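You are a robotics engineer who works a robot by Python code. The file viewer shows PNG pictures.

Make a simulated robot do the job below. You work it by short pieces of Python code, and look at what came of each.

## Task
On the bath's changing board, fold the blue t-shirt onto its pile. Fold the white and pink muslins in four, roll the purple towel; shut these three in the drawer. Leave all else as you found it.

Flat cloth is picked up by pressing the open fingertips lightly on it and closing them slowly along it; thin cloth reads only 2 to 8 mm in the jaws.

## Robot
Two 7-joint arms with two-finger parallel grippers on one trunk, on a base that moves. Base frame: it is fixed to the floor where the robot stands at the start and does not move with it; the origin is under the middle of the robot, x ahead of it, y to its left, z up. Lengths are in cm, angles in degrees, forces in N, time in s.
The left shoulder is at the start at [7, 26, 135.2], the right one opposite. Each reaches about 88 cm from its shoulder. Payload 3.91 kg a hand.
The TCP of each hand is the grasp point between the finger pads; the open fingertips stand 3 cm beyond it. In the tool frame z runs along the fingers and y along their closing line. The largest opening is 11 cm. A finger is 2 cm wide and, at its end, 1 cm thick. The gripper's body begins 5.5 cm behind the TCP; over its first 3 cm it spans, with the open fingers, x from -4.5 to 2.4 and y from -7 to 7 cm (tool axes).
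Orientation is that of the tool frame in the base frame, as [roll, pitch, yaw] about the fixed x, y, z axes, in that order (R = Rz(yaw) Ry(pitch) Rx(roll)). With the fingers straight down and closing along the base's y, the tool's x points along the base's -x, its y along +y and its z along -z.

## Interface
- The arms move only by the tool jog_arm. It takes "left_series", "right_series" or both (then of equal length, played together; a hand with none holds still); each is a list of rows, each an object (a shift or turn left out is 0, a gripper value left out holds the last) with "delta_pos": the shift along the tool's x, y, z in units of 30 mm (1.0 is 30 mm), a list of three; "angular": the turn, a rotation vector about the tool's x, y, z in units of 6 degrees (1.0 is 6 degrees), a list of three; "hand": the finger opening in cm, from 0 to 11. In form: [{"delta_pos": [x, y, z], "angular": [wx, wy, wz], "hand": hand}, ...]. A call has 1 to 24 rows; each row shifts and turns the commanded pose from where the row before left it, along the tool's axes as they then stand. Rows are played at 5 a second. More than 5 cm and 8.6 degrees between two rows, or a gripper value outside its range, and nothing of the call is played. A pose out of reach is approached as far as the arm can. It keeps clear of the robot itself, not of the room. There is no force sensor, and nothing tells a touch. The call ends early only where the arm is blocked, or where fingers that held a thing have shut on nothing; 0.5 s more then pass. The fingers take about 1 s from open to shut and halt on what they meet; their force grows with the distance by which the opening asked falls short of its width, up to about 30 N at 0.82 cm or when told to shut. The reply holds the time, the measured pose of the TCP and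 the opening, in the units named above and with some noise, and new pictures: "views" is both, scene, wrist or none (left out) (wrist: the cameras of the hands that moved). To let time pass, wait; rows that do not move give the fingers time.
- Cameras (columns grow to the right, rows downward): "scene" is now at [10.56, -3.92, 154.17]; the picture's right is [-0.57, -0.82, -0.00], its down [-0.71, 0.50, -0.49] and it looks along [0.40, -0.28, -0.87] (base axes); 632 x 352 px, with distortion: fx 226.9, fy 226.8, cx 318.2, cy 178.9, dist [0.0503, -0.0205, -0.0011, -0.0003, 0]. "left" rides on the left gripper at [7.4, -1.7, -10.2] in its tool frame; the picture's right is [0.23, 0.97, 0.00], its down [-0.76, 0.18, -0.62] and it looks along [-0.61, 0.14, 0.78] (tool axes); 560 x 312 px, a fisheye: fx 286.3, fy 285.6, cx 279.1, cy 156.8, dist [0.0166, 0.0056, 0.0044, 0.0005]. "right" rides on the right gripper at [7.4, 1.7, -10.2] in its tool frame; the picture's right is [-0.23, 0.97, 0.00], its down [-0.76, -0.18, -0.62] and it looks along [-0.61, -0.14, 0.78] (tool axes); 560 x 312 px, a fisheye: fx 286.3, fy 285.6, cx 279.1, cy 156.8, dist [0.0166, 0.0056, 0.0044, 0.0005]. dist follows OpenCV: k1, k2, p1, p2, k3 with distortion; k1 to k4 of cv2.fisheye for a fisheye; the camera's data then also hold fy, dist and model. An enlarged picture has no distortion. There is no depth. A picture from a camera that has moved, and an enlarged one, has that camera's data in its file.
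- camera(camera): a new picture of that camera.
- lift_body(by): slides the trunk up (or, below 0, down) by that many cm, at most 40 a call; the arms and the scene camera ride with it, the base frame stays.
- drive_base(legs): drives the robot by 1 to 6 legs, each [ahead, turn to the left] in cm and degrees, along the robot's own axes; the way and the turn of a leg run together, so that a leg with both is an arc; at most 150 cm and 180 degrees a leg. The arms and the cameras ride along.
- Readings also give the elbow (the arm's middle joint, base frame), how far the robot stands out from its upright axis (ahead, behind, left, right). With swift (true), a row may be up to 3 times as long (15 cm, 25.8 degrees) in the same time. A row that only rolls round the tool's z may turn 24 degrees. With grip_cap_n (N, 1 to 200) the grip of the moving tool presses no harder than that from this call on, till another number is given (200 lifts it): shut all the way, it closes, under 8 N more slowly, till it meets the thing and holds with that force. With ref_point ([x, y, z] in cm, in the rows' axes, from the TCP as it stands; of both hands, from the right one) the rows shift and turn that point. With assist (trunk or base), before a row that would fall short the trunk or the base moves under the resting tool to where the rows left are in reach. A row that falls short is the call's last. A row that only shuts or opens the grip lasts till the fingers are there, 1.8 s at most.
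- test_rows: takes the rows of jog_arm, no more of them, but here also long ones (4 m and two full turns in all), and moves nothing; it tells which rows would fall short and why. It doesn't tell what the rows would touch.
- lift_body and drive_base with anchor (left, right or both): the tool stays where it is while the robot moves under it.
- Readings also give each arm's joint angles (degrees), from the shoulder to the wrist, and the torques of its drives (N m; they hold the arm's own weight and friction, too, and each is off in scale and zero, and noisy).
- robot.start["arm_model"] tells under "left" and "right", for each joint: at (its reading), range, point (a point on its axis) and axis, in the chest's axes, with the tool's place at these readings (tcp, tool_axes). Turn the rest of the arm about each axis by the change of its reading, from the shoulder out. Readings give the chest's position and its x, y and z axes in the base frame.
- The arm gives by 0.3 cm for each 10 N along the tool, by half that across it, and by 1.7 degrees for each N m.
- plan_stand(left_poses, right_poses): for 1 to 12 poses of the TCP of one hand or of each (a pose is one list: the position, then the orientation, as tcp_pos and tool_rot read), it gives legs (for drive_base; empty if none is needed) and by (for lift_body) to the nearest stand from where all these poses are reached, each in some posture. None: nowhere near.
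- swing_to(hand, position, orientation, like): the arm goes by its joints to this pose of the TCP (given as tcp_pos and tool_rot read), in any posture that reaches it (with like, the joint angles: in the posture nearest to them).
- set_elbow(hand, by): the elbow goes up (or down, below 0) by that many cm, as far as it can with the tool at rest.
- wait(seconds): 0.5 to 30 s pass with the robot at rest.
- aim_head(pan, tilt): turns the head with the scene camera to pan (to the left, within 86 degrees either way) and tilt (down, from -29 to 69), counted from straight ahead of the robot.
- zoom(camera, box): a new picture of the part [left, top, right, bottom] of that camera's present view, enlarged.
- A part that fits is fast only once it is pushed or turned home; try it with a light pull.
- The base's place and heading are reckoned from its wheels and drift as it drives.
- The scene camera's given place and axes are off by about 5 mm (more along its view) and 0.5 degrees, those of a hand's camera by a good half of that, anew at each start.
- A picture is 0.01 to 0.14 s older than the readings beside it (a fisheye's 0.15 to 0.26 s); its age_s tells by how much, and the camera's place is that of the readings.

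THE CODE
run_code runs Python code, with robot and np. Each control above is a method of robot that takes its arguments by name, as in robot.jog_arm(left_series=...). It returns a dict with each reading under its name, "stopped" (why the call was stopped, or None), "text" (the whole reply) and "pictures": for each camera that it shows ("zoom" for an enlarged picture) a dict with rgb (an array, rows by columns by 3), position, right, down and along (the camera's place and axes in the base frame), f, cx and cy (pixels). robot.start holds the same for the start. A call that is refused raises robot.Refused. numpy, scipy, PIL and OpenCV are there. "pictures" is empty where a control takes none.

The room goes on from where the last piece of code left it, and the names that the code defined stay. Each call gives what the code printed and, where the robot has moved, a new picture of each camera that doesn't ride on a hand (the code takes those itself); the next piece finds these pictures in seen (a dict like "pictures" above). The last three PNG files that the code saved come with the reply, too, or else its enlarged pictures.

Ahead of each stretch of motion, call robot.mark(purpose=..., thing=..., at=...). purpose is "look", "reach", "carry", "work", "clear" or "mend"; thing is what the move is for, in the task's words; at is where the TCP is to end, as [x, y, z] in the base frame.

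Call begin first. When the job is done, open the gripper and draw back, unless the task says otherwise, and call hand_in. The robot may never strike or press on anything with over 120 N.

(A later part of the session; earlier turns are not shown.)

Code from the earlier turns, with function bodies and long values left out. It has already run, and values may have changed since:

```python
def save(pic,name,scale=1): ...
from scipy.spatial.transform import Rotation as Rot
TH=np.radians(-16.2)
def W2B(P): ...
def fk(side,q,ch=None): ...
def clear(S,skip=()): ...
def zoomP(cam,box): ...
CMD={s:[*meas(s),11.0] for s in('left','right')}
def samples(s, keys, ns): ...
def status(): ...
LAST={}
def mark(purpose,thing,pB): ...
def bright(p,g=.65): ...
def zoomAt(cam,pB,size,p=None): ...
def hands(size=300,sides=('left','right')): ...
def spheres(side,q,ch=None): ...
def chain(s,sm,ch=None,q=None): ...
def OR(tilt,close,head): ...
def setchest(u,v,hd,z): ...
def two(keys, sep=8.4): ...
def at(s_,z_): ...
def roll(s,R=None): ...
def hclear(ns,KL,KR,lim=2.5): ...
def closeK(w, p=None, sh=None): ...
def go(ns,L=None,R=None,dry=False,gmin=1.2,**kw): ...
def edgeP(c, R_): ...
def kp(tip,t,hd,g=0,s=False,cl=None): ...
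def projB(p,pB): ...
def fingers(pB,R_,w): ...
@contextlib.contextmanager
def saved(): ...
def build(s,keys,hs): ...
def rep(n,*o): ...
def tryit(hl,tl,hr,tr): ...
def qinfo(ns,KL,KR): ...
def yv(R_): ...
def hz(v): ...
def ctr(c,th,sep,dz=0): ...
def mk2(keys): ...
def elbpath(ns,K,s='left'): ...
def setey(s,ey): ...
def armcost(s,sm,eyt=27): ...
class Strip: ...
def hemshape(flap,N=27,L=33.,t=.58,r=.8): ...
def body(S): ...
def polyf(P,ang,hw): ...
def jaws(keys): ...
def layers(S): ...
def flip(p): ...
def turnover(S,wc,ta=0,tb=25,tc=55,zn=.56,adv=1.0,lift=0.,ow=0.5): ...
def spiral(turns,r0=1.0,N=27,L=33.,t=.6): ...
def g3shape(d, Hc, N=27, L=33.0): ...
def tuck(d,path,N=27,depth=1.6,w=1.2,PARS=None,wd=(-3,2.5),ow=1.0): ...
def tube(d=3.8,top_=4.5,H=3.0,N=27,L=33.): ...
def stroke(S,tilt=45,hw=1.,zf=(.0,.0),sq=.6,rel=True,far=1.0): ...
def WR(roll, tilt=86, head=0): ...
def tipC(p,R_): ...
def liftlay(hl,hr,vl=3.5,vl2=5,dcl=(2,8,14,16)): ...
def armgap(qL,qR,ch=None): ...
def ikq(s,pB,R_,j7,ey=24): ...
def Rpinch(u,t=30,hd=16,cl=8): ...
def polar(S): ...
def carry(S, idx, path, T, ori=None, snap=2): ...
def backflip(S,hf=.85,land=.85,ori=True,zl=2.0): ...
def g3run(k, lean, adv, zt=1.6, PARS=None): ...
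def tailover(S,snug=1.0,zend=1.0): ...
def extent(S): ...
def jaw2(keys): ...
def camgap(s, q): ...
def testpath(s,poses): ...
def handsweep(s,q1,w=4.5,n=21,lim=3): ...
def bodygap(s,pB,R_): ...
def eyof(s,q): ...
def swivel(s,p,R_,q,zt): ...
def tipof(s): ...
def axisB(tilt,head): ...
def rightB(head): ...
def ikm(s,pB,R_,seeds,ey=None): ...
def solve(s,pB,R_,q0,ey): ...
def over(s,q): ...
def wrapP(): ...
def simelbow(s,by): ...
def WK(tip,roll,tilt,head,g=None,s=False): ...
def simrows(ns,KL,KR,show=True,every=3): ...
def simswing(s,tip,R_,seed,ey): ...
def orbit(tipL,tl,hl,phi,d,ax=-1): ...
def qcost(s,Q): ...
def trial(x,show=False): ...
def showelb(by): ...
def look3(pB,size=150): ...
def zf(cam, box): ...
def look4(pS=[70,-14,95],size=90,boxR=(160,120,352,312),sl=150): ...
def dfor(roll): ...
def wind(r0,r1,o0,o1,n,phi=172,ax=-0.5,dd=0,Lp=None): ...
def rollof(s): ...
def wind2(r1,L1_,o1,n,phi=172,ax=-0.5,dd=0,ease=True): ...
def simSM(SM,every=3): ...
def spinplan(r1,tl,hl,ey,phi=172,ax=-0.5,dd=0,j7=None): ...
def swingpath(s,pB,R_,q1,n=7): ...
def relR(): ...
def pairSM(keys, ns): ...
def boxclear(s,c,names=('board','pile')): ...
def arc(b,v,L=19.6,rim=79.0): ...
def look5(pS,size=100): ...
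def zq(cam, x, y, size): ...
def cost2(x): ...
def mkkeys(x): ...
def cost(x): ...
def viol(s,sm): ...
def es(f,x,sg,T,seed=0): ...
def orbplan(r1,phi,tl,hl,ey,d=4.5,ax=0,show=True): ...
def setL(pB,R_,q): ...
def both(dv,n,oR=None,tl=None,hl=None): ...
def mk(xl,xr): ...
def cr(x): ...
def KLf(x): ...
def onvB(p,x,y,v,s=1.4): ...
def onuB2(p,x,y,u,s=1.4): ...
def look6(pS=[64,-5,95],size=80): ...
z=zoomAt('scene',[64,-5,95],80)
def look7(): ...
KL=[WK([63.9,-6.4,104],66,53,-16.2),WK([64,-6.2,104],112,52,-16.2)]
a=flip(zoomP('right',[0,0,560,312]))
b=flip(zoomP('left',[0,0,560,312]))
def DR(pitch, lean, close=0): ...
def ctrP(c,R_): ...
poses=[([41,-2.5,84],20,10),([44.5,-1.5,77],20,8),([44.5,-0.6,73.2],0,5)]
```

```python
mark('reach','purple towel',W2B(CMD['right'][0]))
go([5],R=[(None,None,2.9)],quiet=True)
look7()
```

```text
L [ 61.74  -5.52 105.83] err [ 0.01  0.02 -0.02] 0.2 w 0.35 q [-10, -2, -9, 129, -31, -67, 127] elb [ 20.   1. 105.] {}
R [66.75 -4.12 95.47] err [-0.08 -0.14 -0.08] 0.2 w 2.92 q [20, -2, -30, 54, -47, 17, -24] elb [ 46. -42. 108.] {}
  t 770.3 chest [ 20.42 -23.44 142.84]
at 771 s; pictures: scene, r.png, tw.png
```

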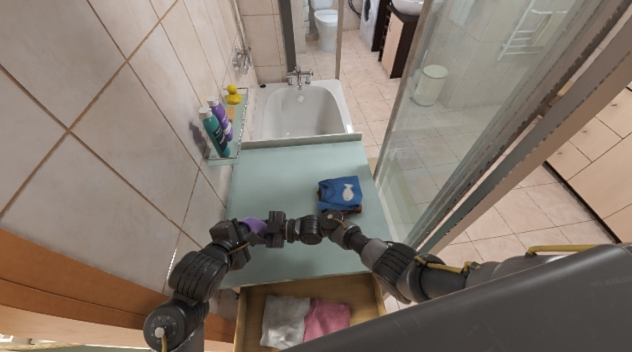

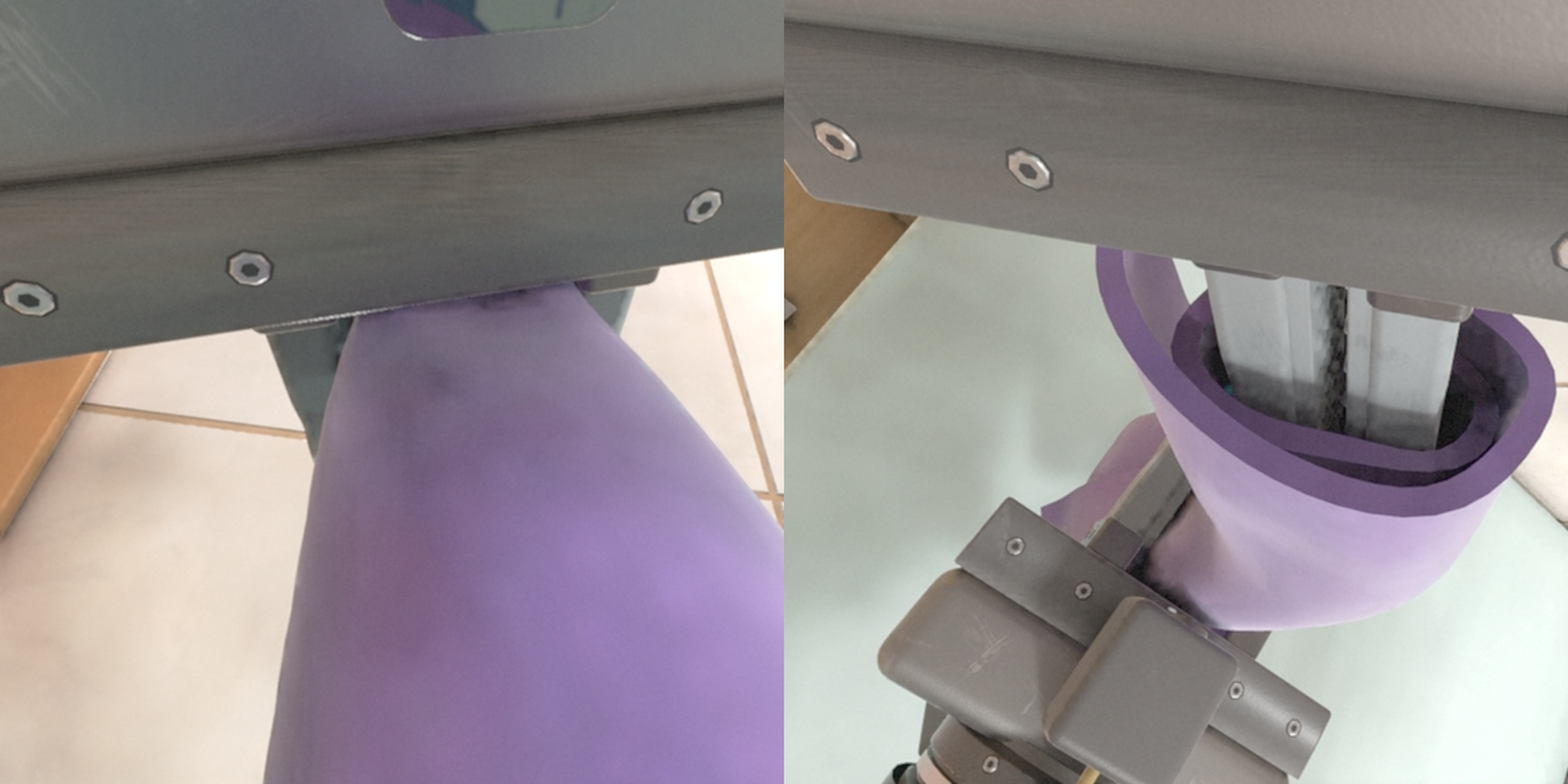

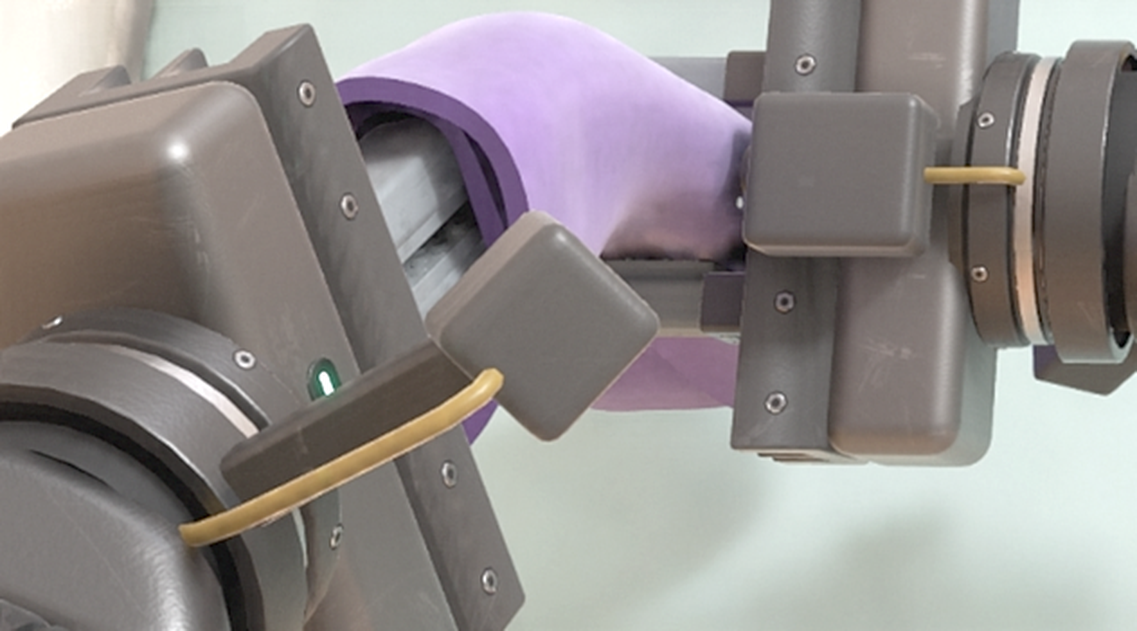

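```python
go([3],R=[(None,None,2.4)],quiet=True)
a=axisB(52,-16.2);t0_=tipof('left')
KL=[WK(t0_,112,52,-16.2,1.3,True),WK(t0_-3.5*a,112,52,-16.2,1.3),WK(t0_-7.5*a+[0,0,0.3],112,54,-16.2,1.0)]
cR=tipof('right')-4.6*axisB(89,83);R2_=WR(8,89,83)
KR=[(None,None,None),(None,None,None),(ctrP(cR+[0.8,-0.5,-0.3],R2_),R2_,None)]
with saved(): simrows([3,5,5],KL,KR,every=3)
```

```text
L [ 61.74  -5.52 105.83] err [ 0.01  0.02 -0.02] 0.2 w 0.35 q [-10, -2, -9, 129, -31, -67, 127] elb [ 20.   1. 105.] {}
R [66.79 -4.11 95.5 ] err [-0.05 -0.13 -0.05] 0.3 w 2.44 q [20, -2, -30, 54, -47, 17, -24] elb [ 46. -42. 108.] {}
  t 771.8 chest [ 20.41 -23.46 142.84]
   2 L[-9, -1, -9, 129, -32, -67, 128] m5 el[20, 1, 105] R[20, -2, -30, 53, -47, 17, -24] m4 el[47, -42, 108] d13.3 ax10.5 gap4.6 arm10.7
   5 L[-9, 3, -10, 133, -38, -68, 139] m8 el[20, 4, 105] R[20, -2, -30, 53, -47, 17, -24] m4 el[47, -42, 108] d14.7 ax12.2 gap6.0 arm12.4
   8 L[-4, 15, -17, 138, -44, -71, 160] m15 el[21, 12, 106] R[20, -2, -30, 53, -47, 17, -24] m4 el[47, -42, 108] d17.0 ax14.9 gap8.0 arm14.9
  11 L[-5, 25, -34, 143, -4, -72, 136] m21 el[20, 17, 108] R[21, -3, -28, 51, -49, 18, -19] m4 el[47, -42, 109] d20.1 ax18.3 gap8.0 arm17.9
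  12 L[-6, 25, -34, 143, 0, -71, 132] m20 el[19, 17, 108] R[21, -3, -27, 50, -49, 18, -18] m4 el[47, -42, 109] d20.6 ax18.9 gap8.0 arm18.0
   {'left': (0.49, {'wall': (-0.2, 9)}), 'right': (0.01, {})} steps [(1.0, 0.6), (0.3, 2.5)]
at 772 s; pictures: scene
```

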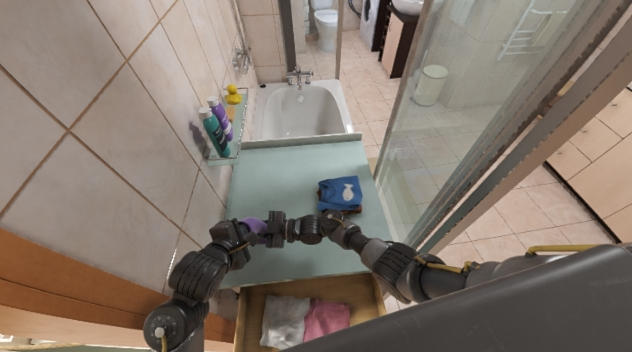

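```python
def wd(x):
    sh,h2,t2,dz=x;am=axisB((52+t2)/2,(h2-16.2)/2);dR=np.array([sh*0.95,-sh*0.3,-dz]);e=-7.3*am+dR
    KL=[WK(t0_,112,52,-15,1.3,True),WK(t0_+e*.5,112,(52+t2)/2,(h2-15)/2,1.3),WK(t0_+e,112,t2,h2,1.3)]
    Rm_=WR(14,89,83);KR=[(None,None,None),(ctrP(cR+dR*.5,Rm_),Rm_,None),(ctrP(cR+dR,R2_),R2_,None)];return KL,KR
def cw(x):
    KL,KR=wd(x);c=0
    for s,K in(('left',KL),('right',KR)):
        sm=samples(s,K,[1,3,3]);Q,E,_=chain(s,sm);c+=viol(s,sm)+max(0,Q[:,3].max()-136)**2/4+max(0,40-Q[:,3].min())**2/9
    return c+0.002*(x[1]+16)**2+0.002*(x[2]-52)**2+max(0,x[3]-1)**2+0.02*x[0]
x,c=es(cw,[3,-10,52,0.5],[.6,2,2,.3],10);print(x.round(1),c);KL,KR=wd(x)
with saved(): simrows([3,5,5],KL,KR,every=3)
```

```text
[  4.  -16.   59.1   0.6] 0.19087483053349344
   2 L[-11, -5, -9, 129, -26, -67, 120] m3 el[19, -1, 105] R[20, -2, -30, 53, -47, 17, -24] m4 el[47, -42, 108] d13.4 ax10.6 gap4.6 arm10.7
   5 L[-12, -3, -9, 131, -28, -66, 124] m4 el[19, 0, 105] R[22, -2, -30, 51, -47, 19, -23] m5 el[48, -42, 109] d14.7 ax12.2 gap5.9 arm12.2
   8 L[-12, -1, -9, 134, -30, -64, 127] m5 el[18, 2, 105] R[24, -2, -30, 46, -48, 21, -22] m5 el[49, -42, 110] d16.9 ax14.6 gap8.0 arm14.3
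  11 L[-13, 1, -9, 136, -30, -62, 129] m6 el[17, 3, 105] R[27, -3, -30, 41, -50, 23, -19] m6 el[51, -41, 111] d18.9 ax16.7 gap8.0 arm16.3
  12 L[-14, 1, -9, 136, -31, -61, 130] m7 el[17, 3, 105] R[28, -3, -30, 40, -50, 24, -19] m6 el[51, -41, 111] d19.3 ax17.1 gap8.0 arm16.7
   {'left': (0.01, {}), 'right': (0.01, {})} steps [(0.5, 0.9), (0.5, 1.5)]
at 772 s; pictures: none, as the robot has not moved
```

```python
mark('clear','purple towel',KL[-1][0])
go([3,6,6],L=KL,R=KR,quiet=True)
z=zoomAt('scene',[67,-6,98],80);LAST['s']=z;save(bright(z,.7),'tw.png',1.8)
b=zoomAt('left',[67,-6,101],260);LAST['zl']=b
a=flip(zoomP('right',[0,0,560,312]))
save(np.hstack([bright(a,.7),bright(b,.65)]),'r.png',1.4)
```

```text
STOPPED: stopped in row 9 (right hand): the held thing left the tool; the commanded pose is now the measured one []
L [ 60.78  -5.3  107.31] err [0. 0. 0.] 0.0 w 0.87 q [-12, -1, -9, 132, -30, -65, 127] elb [ 19.   2. 105.] {}
R [68.54 -4.64 95.25] err [0. 0. 0.] 0.0 w 2.32 q [23, -2, -30, 49, -48, 19, -22] elb [ 48. -42. 109.] {}
  t 774.0 chest [ 20.41 -23.43 142.85]
Traceback (most recent call last):
  File "code480", line 2, in <module>
    go([3,6,6],L=KL,R=KR,quiet=True)
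    ~~^^^^^^^^^^^^^^^^^^^^^^^^^^^^^^
  File "code185", line 8, in go
    return _go(ns,L=L,R=R,dry=dry,**kw)
  File "code17", line 75, in go
    return play(SM,dry,**kw)
  File "code28", line 39, in play
    resync(*SM);status();raise RuntimeError('stopped')
                         ^^^^^^^^^^^^^^^^^^^^^^^^^^^^^
RuntimeError: stopped
at 774 s; pictures: scene
```

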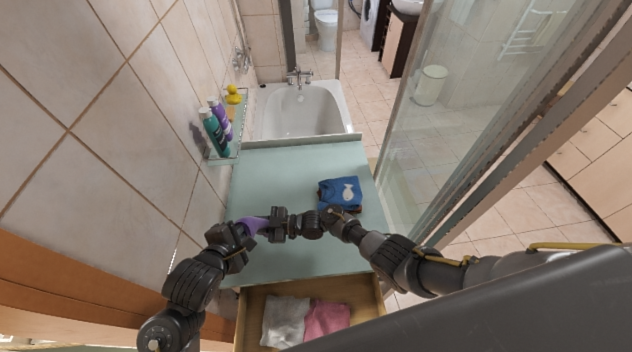

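```python
print(CMD['left'][2],CMD['right'][2],tipof('left').round(1),tipof('right').round(1),rollof('left'),rollof('right'))
z=zoomAt('scene',[66,-6,98],80);LAST['s']=z;save(bright(z,.7),'tw.png',1.8)
b=zoomAt('left',[66,-6,101],260);LAST['zl']=b
a=flip(zoomP('right',[0,0,560,312]))
save(np.hstack([bright(a,.7),bright(b,.65)]),'r.png',1.4)
```

```text
0 2.32 [ 63.1  -6.  105.6] [68.9 -1.7 95.2] (111.8, 54.9, -15.5) (14.2, 88.7, 82.9)
at 775 s; pictures: tw.png, r.png
```

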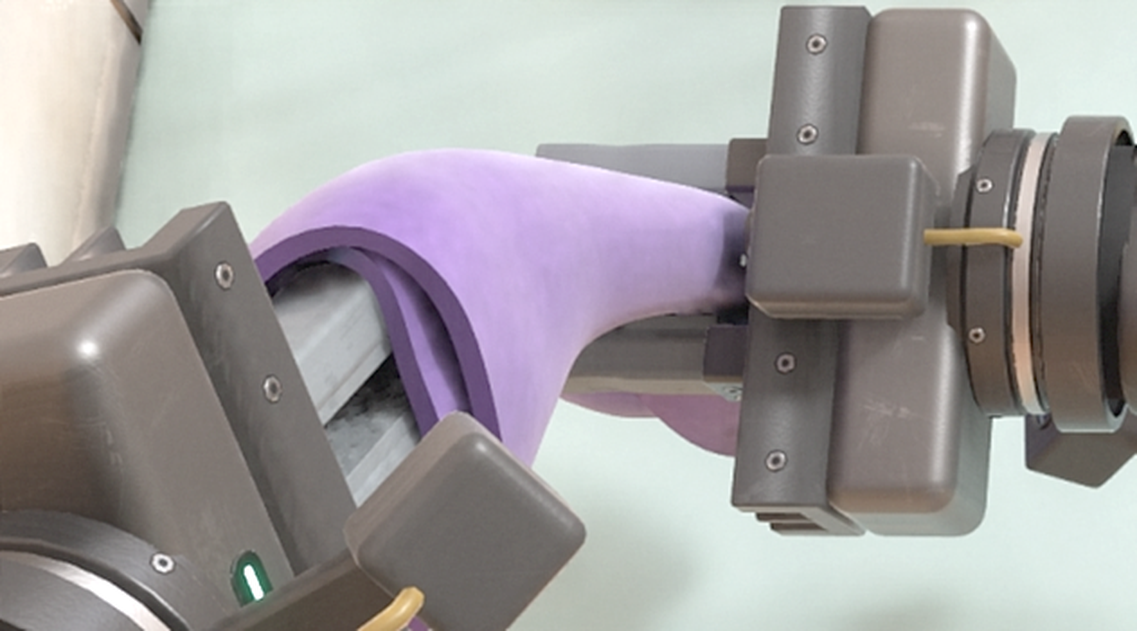

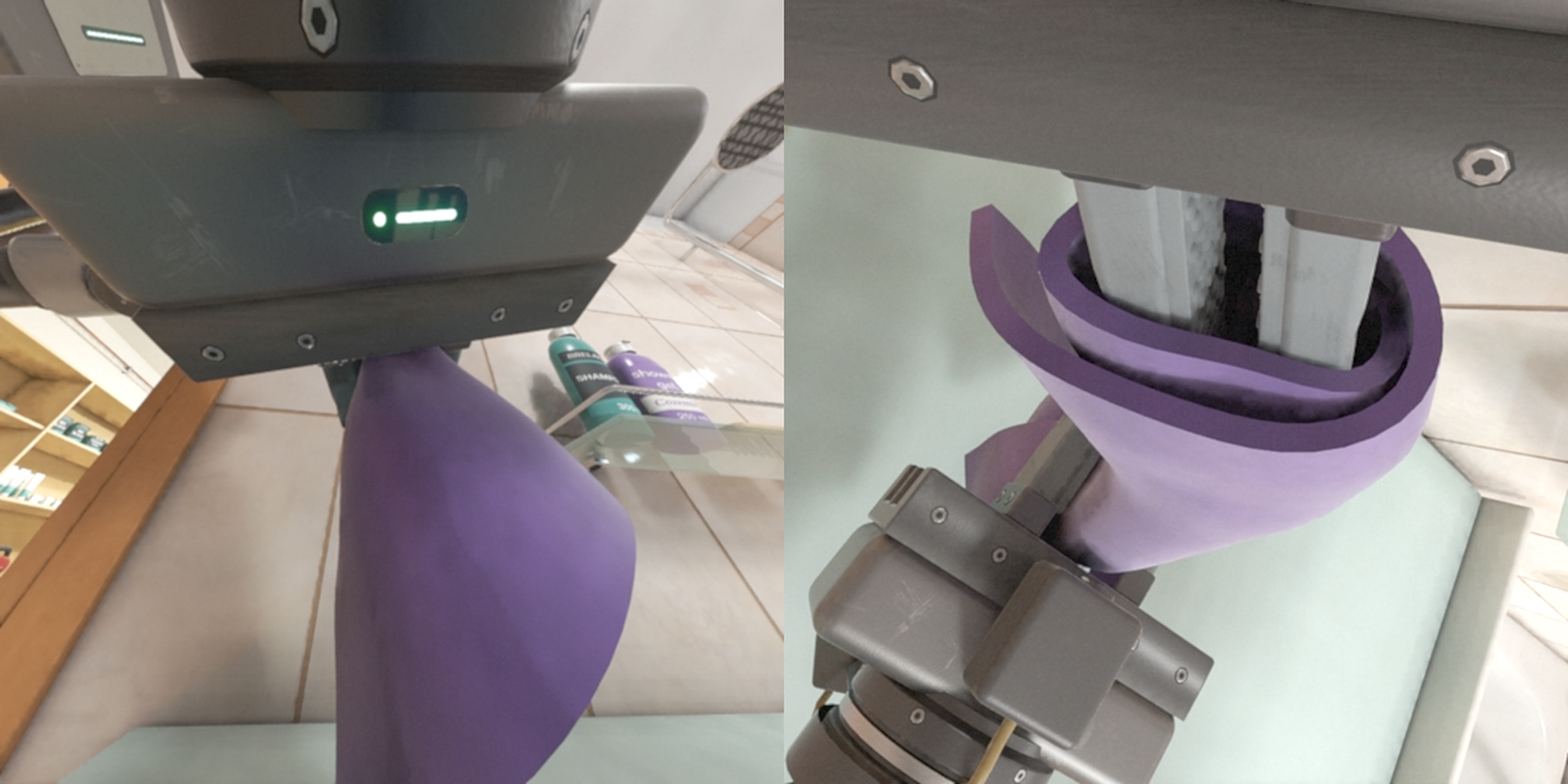

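```python
CMD['left'][2]=1.3
R3_=WR(4,89,83);c1=np.array([64.2,-6.2,95.2])
KR=[(ctrP(c1,R3_),R3_,2.32),(None,None,1.9),(None,None,1.9)]
KL=[WK([63.3,-5.8,105.4],85,53,-15.5,1.3),(None,None,0.62),(None,None,0.62)]
with saved(): simrows([6,1,3],KL,KR,every=5)
mark('mend','purple towel',KR[0][0])
go([6,1,3],L=KL,R=KR,quiet=True)
def look8(pS=[64,-6,99]):
    z=zoomAt('scene',pS,80);LAST['s']=z;save(bright(z,.7),'tw.png',1.8)
    b=zoomAt('left',[pS[0],pS[1],pS[2]+3],260);LAST['zl']=b
    a=flip(zoomP('right',[0,0,560,312]));LAST['fr']=a
    save(np.hstack([bright(a,.7),bright(b,.65)]),'r.png',1.4)
look8()
```

```text
4 L[-9, 1, -10, 132, -32, -68, 108] m7 el[20, 3, 105] R[16, -3, -26, 57, -50, 14, -15] m4 el[44, -43, 107] d14.0 ax10.6 gap6.0 arm11.9
   9 L[-9, 1, -10, 132, -33, -68, 106] m7 el[20, 3, 105] R[15, -3, -25, 58, -50, 13, -14] m3 el[44, -43, 107] d13.9 ax10.4 gap6.3 arm11.8
   {'left': (0.01, {}), 'right': (0.0, {})} steps [(0.1, 6.2), (0.9, 2.3)]
L [ 60.95  -5.21 107.17] err [-0.04 -0.05 -0.04] 0.1 w 0.62 q [-9, 1, -10, 132, -32, -68, 106] elb [ 20.   3. 105.] {}
R [64.41 -4.64 95.17] err [ 0.02 -0.03 -0.  ] 0.2 w 1.89 q [15, -3, -26, 58, -49, 14, -14] elb [ 44. -43. 107.] {}
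  t 777.3 chest [ 20.4  -23.48 142.85]
at 778 s; pictures: scene, tw.png, r.png
```

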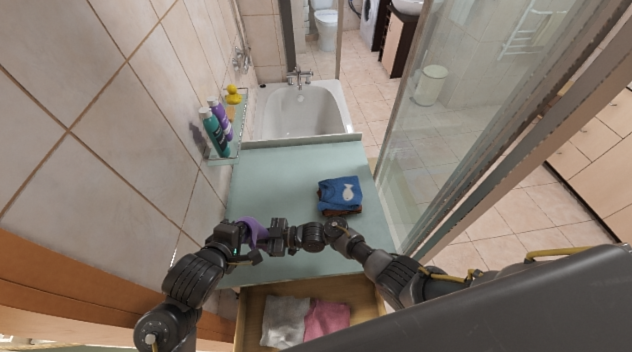

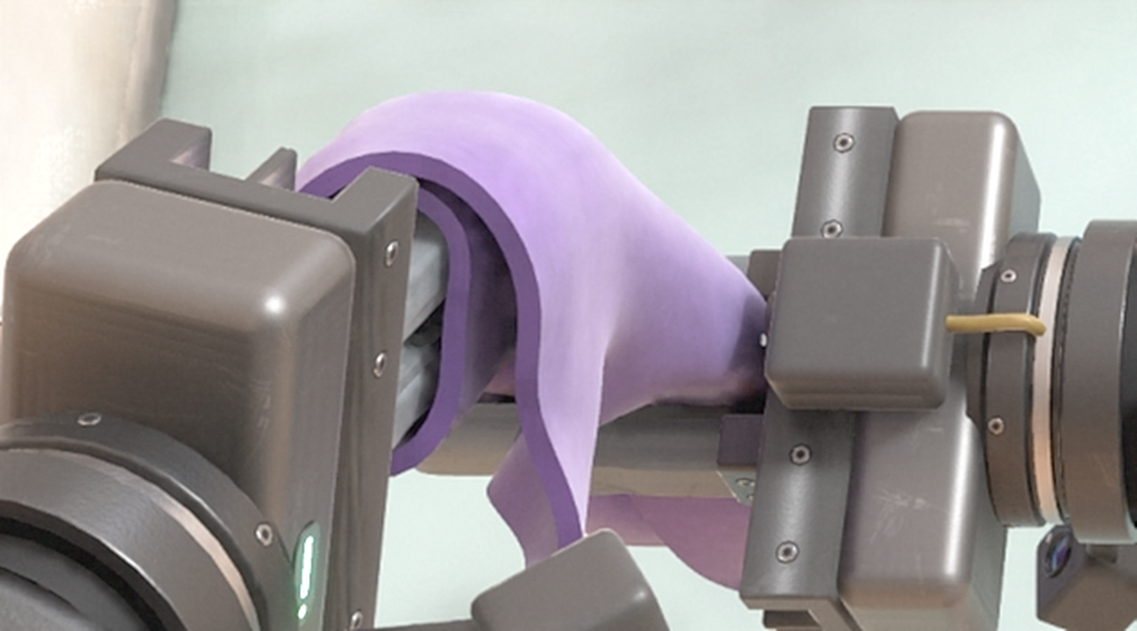

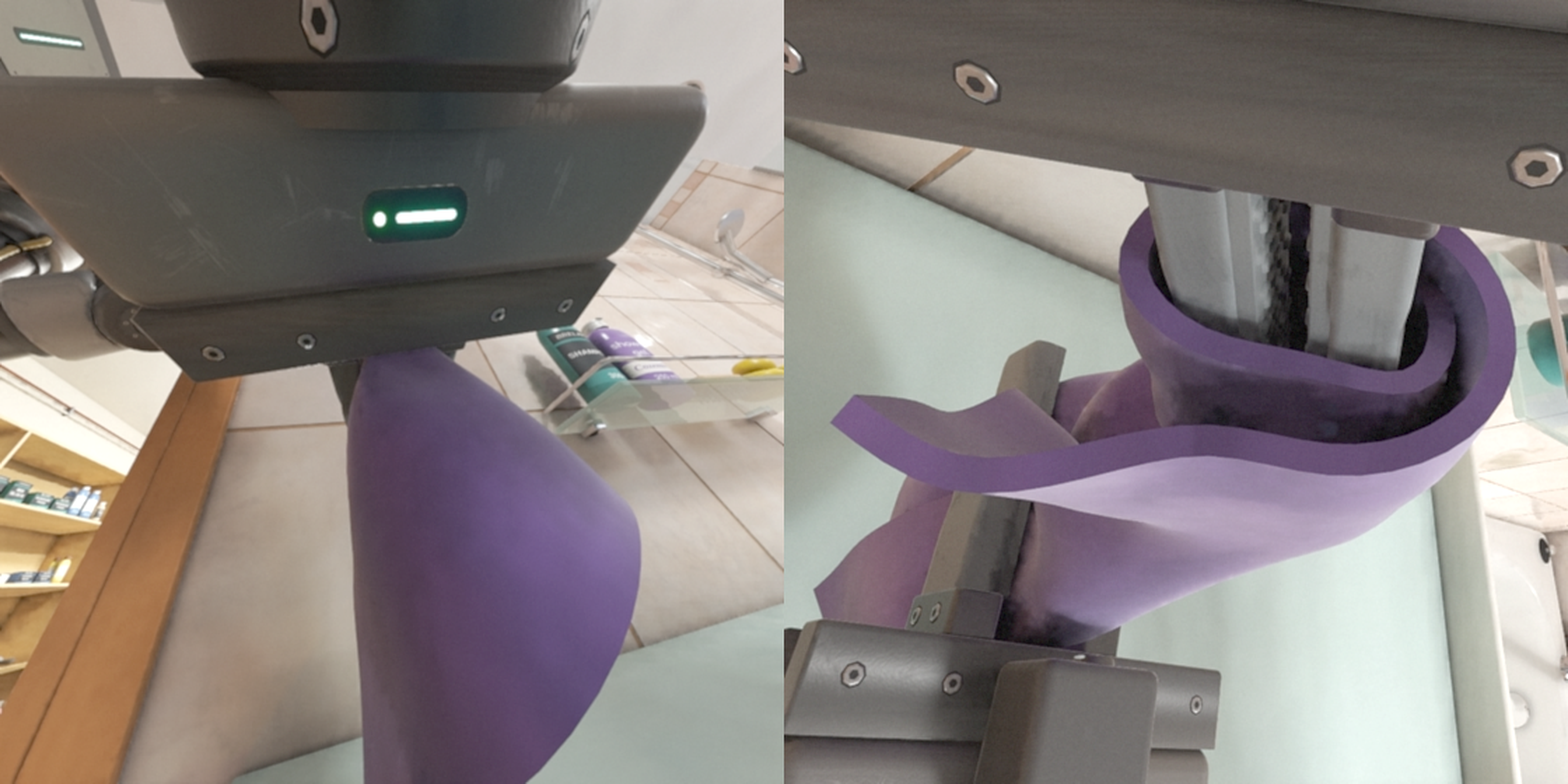

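```python
KR=[(ctrP(c1+[0.3,0,-2.5],R3_),R3_,None)]
mark('carry','purple towel',KR[0][0])
go([5],R=KR,quiet=True)
look8([64,-6,98])
```

```text
L [ 61.    -5.21 107.09] err [ 0.   -0.05 -0.12] 0.4 w 0.62 q [-9, 1, -11, 132, -32, -68, 106] elb [ 20.   3. 105.] {}
R [64.73 -4.56 92.75] err [0.04 0.05 0.08] 0.2 w 1.86 q [19, -3, -28, 48, -49, 20, -18] elb [ 46. -42. 108.] {'board': (3.2, 15)}
  t 779.1 chest [ 20.43 -23.45 142.84]
at 780 s; pictures: scene, tw.png, r.png
```

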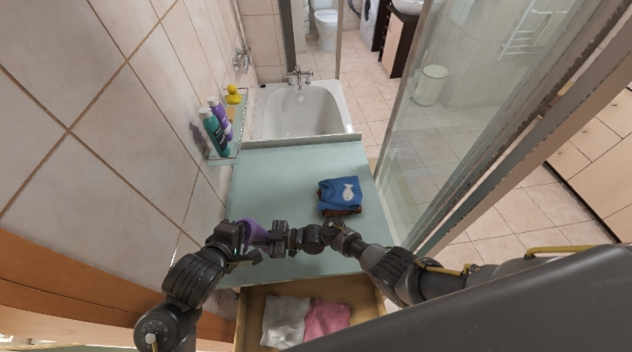

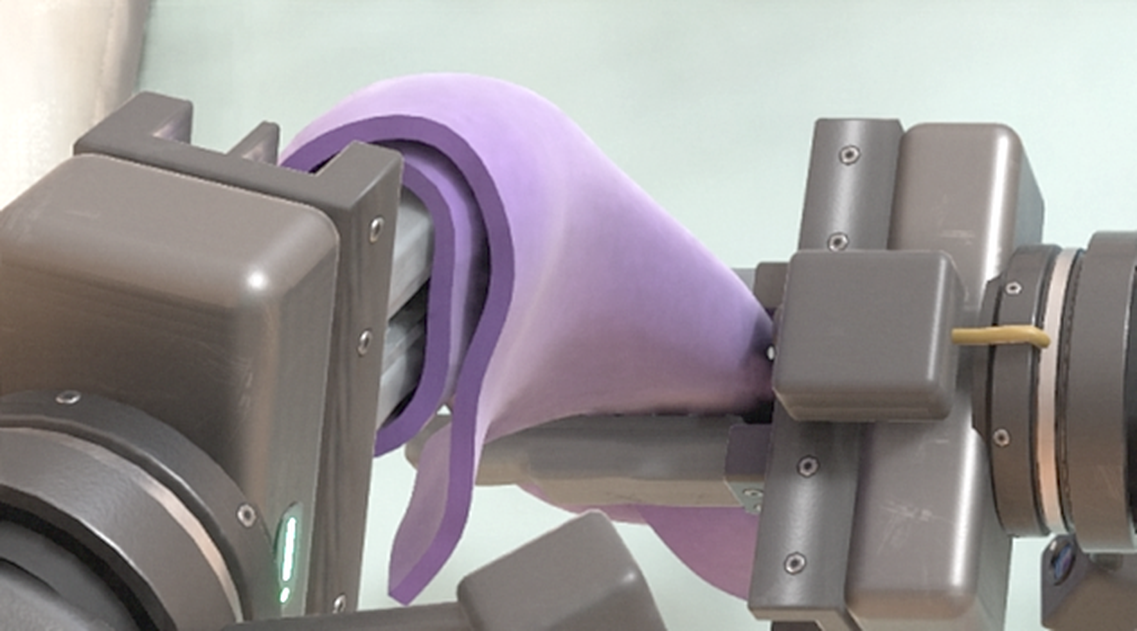

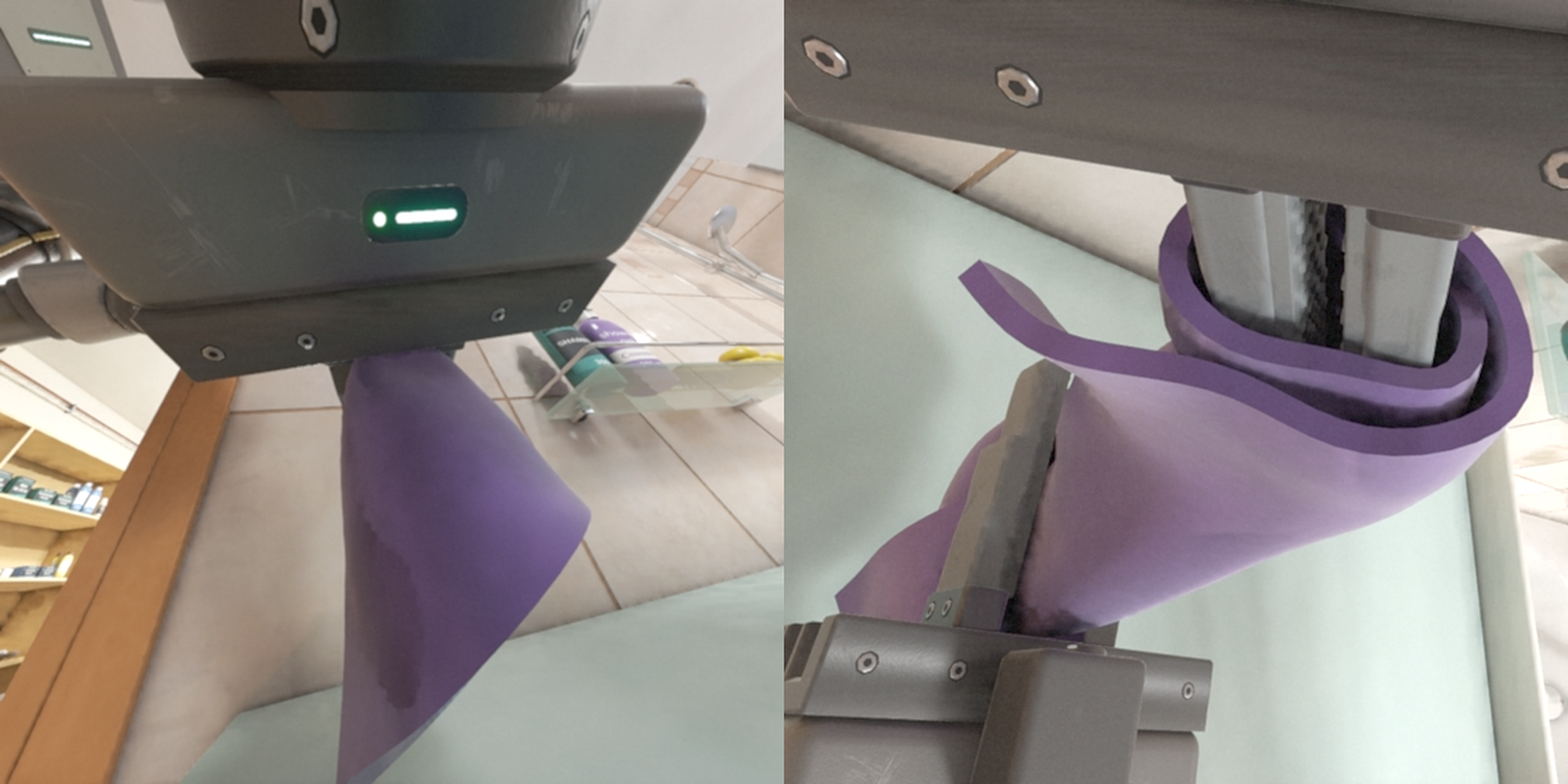

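```python
status()
print(CMD)
hands()
```

```text
L [ 61.    -5.21 107.09] err [ 0.   -0.05 -0.12] 0.4 w 0.62 q [-9, 1, -11, 132, -32, -68, 106] elb [ 20.   3. 105.] {}
R [64.73 -4.56 92.75] err [0.04 0.05 0.08] 0.2 w 1.86 q [19, -3, -28, 48, -49, 20, -18] elb [ 46. -42. 108.] {'board': (3.2, 15)}
  t 779.1 chest [ 20.43 -23.45 142.84]
{'left': [array([ 57.13, -21.97, 107.21]), array([[-0.57, -0.46,  0.68],
       [-0.82,  0.39, -0.42],
       [-0.07, -0.8 , -0.6 ]]), 0.62], 'right': [array([ 60.84, -22.48,  92.67]), array([[ 0.06, -0.92,  0.39],
       [-0.04,  0.39,  0.92],
       [-1.  , -0.07, -0.02]]), 1.9]}
at 780 s; pictures: hands.png
```

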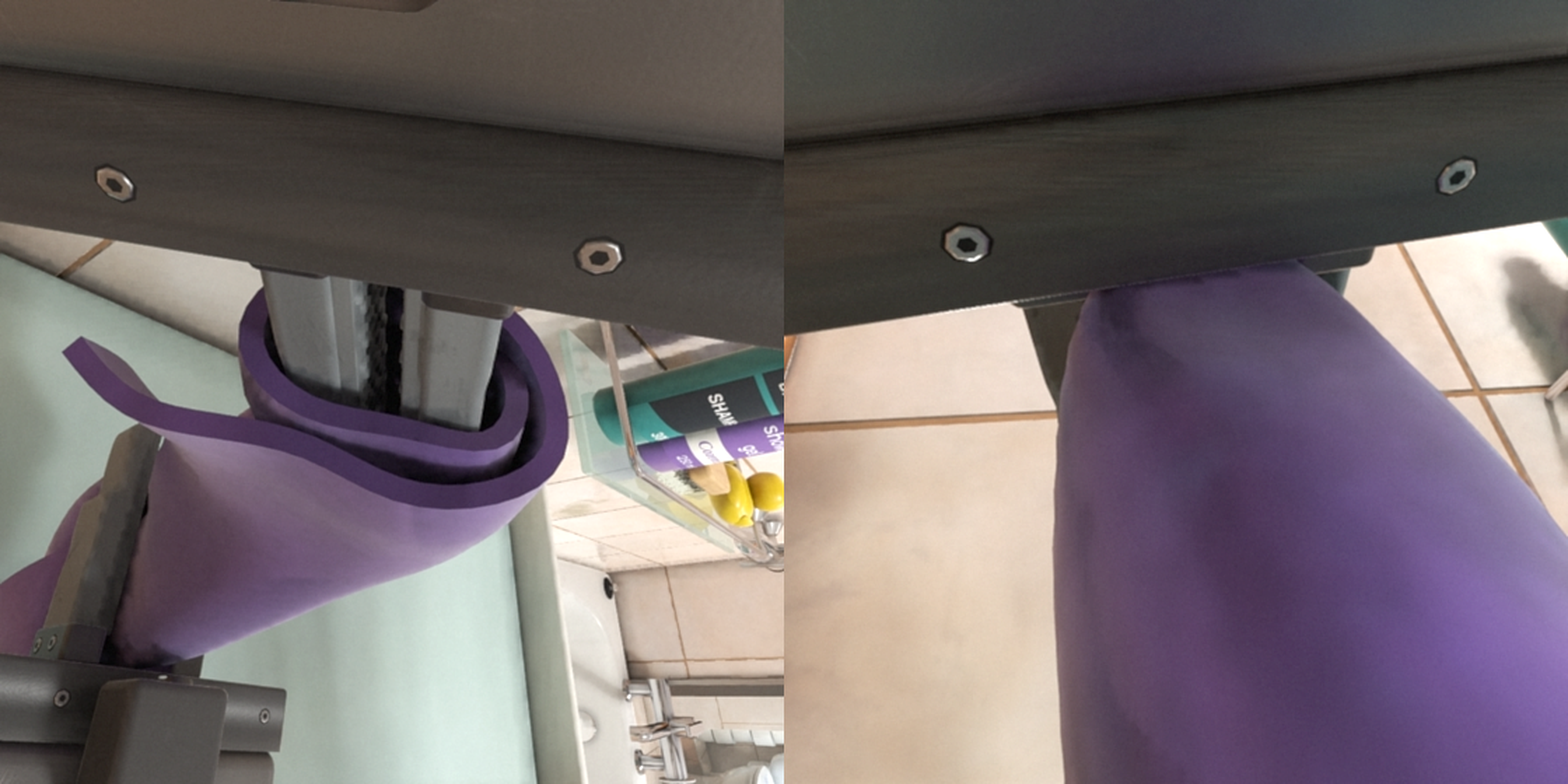

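```python
look5([64,-6,96],90)
z=zoomAt('left',tipof('left'),150);save(bright(z,.55),'zl.png',1.6)
print(tipof('left'),tipof('right'))
```

```text
[ 63.3  -5.8 105.4] [65.06 -1.63 92.62]
at 780 s; pictures: tw.png, full2.png, zl.png
```

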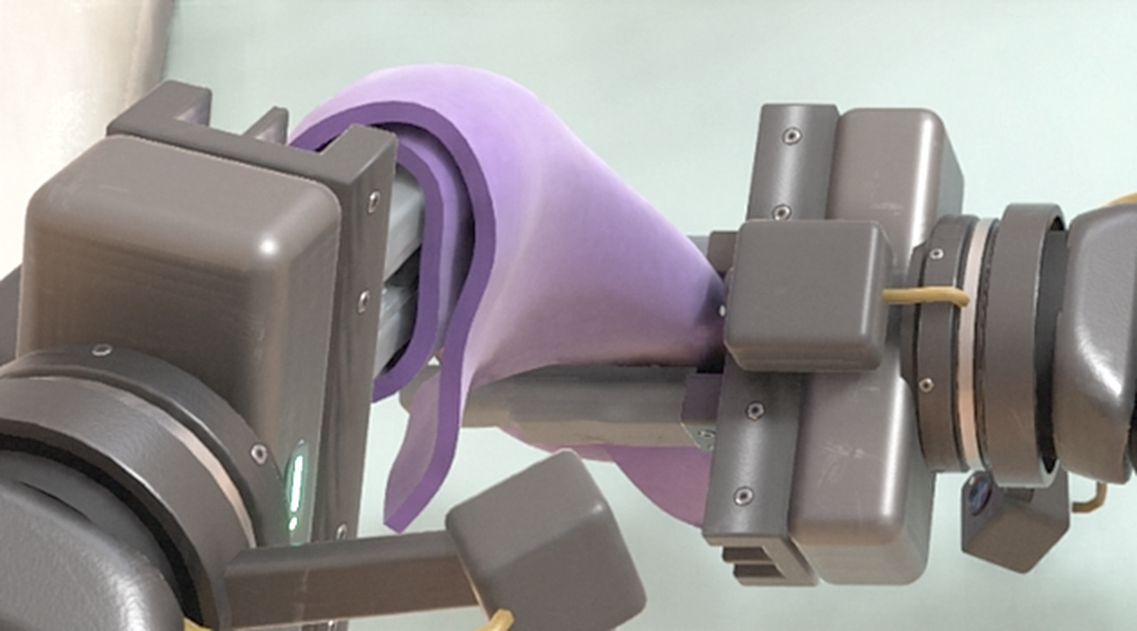

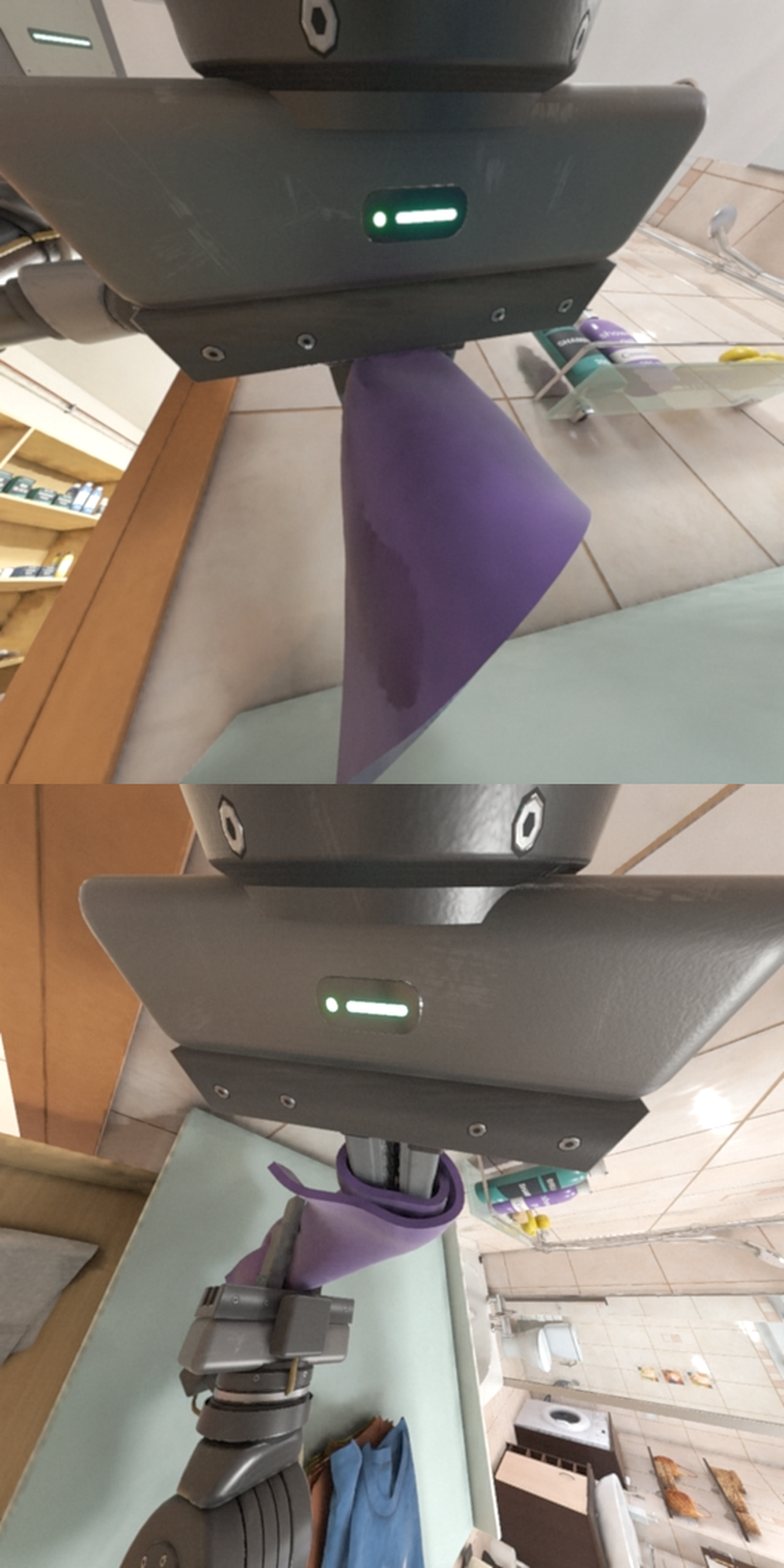

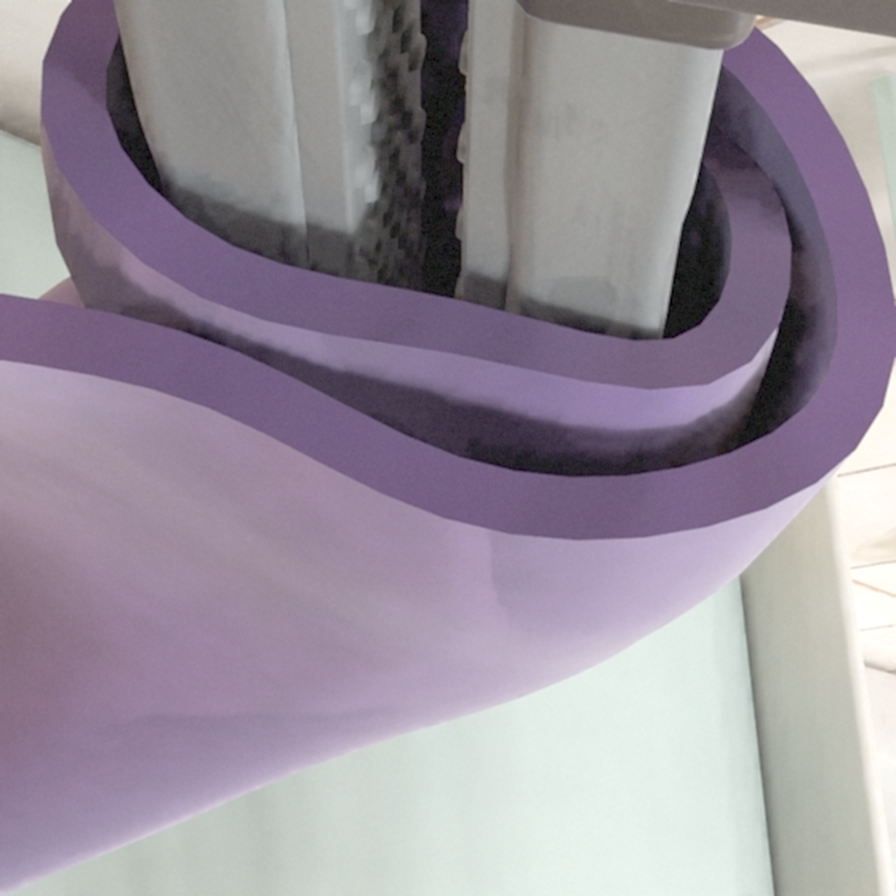

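```python
R3_=WR(4,89,83)
with saved():
    simrows([2,6],[WK([63.3,-5.8,105.4],85,53,-15.5,0.62),WK([63.6,-5.8,102.9],85,46,-15.5,0.62)],[([64.7,-4.6,92.7],R3_,3.3),([64.9,-4.6,94.4],R3_,3.3)],every=2)
```

```text
   1 L[-9, 2, -11, 132, -32, -68, 106] m7 el[20, 3, 105] R[19, -3, -28, 48, -49, 20, -18] m4 el[46, -42, 108] d16.3 ax12.1 gap8.0 arm13.8
   3 L[-8, 3, -11, 132, -34, -69, 109] m8 el[20, 4, 105] R[18, -3, -28, 50, -49, 19, -17] m4 el[45, -42, 108] d15.4 ax11.8 gap7.6 arm13.2
   5 L[-5, 5, -13, 130, -40, -72, 119] m9 el[22, 6, 105] R[17, -3, -27, 52, -49, 17, -16] m4 el[45, -42, 108] d13.8 ax11.0 gap6.0 arm12.1
   7 L[-2, 6, -13, 129, -51, -73, 131] m10 el[24, 7, 105] R[17, -3, -27, 54, -49, 16, -15] m4 el[45, -42, 108] d12.6 ax10.3 gap5.0 arm11.3
   {'left': (0.01, {'wall': (1.9, 9)}), 'right': (0.01, {'board': (3.1, 15)})} steps [(0.5, 1.6), (0.4, 0.0)]
at 780 s; pictures: none, as the robot has not moved
```

```python
with saved():
    simrows([2,5],None,[([64.7,-4.6,92.7],R3_,3.4),([64.9,-4.6,96.8],WR(7,89,83),3.4)],every=3)
    simrows([2],None,[(None,None,1.4)],every=3)
    simrows([5,5],[WK([62.8,-5.7,105.8],80,53,-15.5,0.62),WK([62.2,-5.5,106.2],75,53,-15.5,0.62)],[([67.6,-5.3,96.2],WR(22,89,83),1.4),([70.2,-6.0,94.3],WR(28,89,83),1.4)],every=2)
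```

```text
2 L R[18, -3, -28, 50, -49, 19, -17] m4 el[45, -42, 108] d15.9 ax11.9 gap8.0 arm13.5
   5 L R[15, -2, -26, 60, -49, 12, -15] m4 el[44, -43, 107] d13.1 ax10.2 gap5.5 arm11.4
   6 L R[15, -2, -25, 62, -49, 11, -14] m4 el[44, -43, 107] d12.6 ax9.8 gap5.1 arm11.0
   {'left': (0.0, {}), 'right': (0.0, {'board': (3.1, 15)})} steps [(0.0, 0.0), (1.1, 0.8)]
   1 L R[15, -2, -25, 62, -49, 11, -14] m4 el[44, -43, 107] d12.6 ax9.8 gap5.1 arm11.0
   {'left': (0.0, {}), 'right': (0.0, {})} steps [(0.0, 0.0), (0.0, 0.0)]
   1 L[-9, 2, -11, 133, -33, -68, 106] m7 el[20, 4, 105] R[17, -1, -27, 61, -48, 13, -19] m4 el[45, -43, 107] d13.2 ax10.9 gap5.6 arm12.0
   3 L[-9, 3, -11, 133, -34, -68, 105] m8 el[20, 4, 105] R[19, 0, -29, 58, -47, 16, -25] m5 el[46, -44, 108] d14.3 ax12.3 gap6.5 arm13.6
   5 L[-9, 4, -12, 134, -34, -69, 105] m8 el[20, 5, 105] R[21, 0, -31, 54, -46, 19, -28] m6 el[48, -43, 109] d15.5 ax13.9 gap7.6 arm15.1
   7 L[-8, 5, -12, 135, -35, -69, 105] m9 el[20, 6, 105] R[25, 0, -33, 48, -46, 23, -32] m7 el[49, -43, 109] d17.2 ax15.8 gap8.0 arm17.1
   9 L[-8, 6, -12, 135, -36, -69, 105] m10 el[20, 6, 105] R[27, 0, -35, 43, -46, 27, -34] m7 el[51, -43, 110] d18.4 ax17.1 gap8.0 arm18.4
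   {'left': (0.0, {'wall': (2.5, 9)}), 'right': (0.01, {})} steps [(0.2, 1.2), (0.8, 3.7)]
at 780 s; pictures: none, as the robot has not moved
```

```python
mark('mend','purple towel',[64.9,-4.6,96.8])
go([2,5],R=[([64.7,-4.6,92.7],R3_,3.4),([64.9,-4.6,96.8],WR(7,89,83),3.4)],quiet=True)
look5([64,-6,96],90)
```

```text
L [ 60.97  -5.19 107.2 ] err [-0.02 -0.03 -0.01] 0.1 w 0.62 q [-9, 1, -10, 132, -32, -68, 106] elb [ 20.   3. 105.] {}
R [64.88 -4.64 96.83] err [-0.02 -0.04  0.03] 0.2 w 3.38 q [15, -2, -26, 62, -49, 11, -14] elb [ 44. -43. 107.] {}
  t 782.1 chest [ 20.41 -23.45 142.84]
at 783 s; pictures: scene, tw.png, full2.png
```

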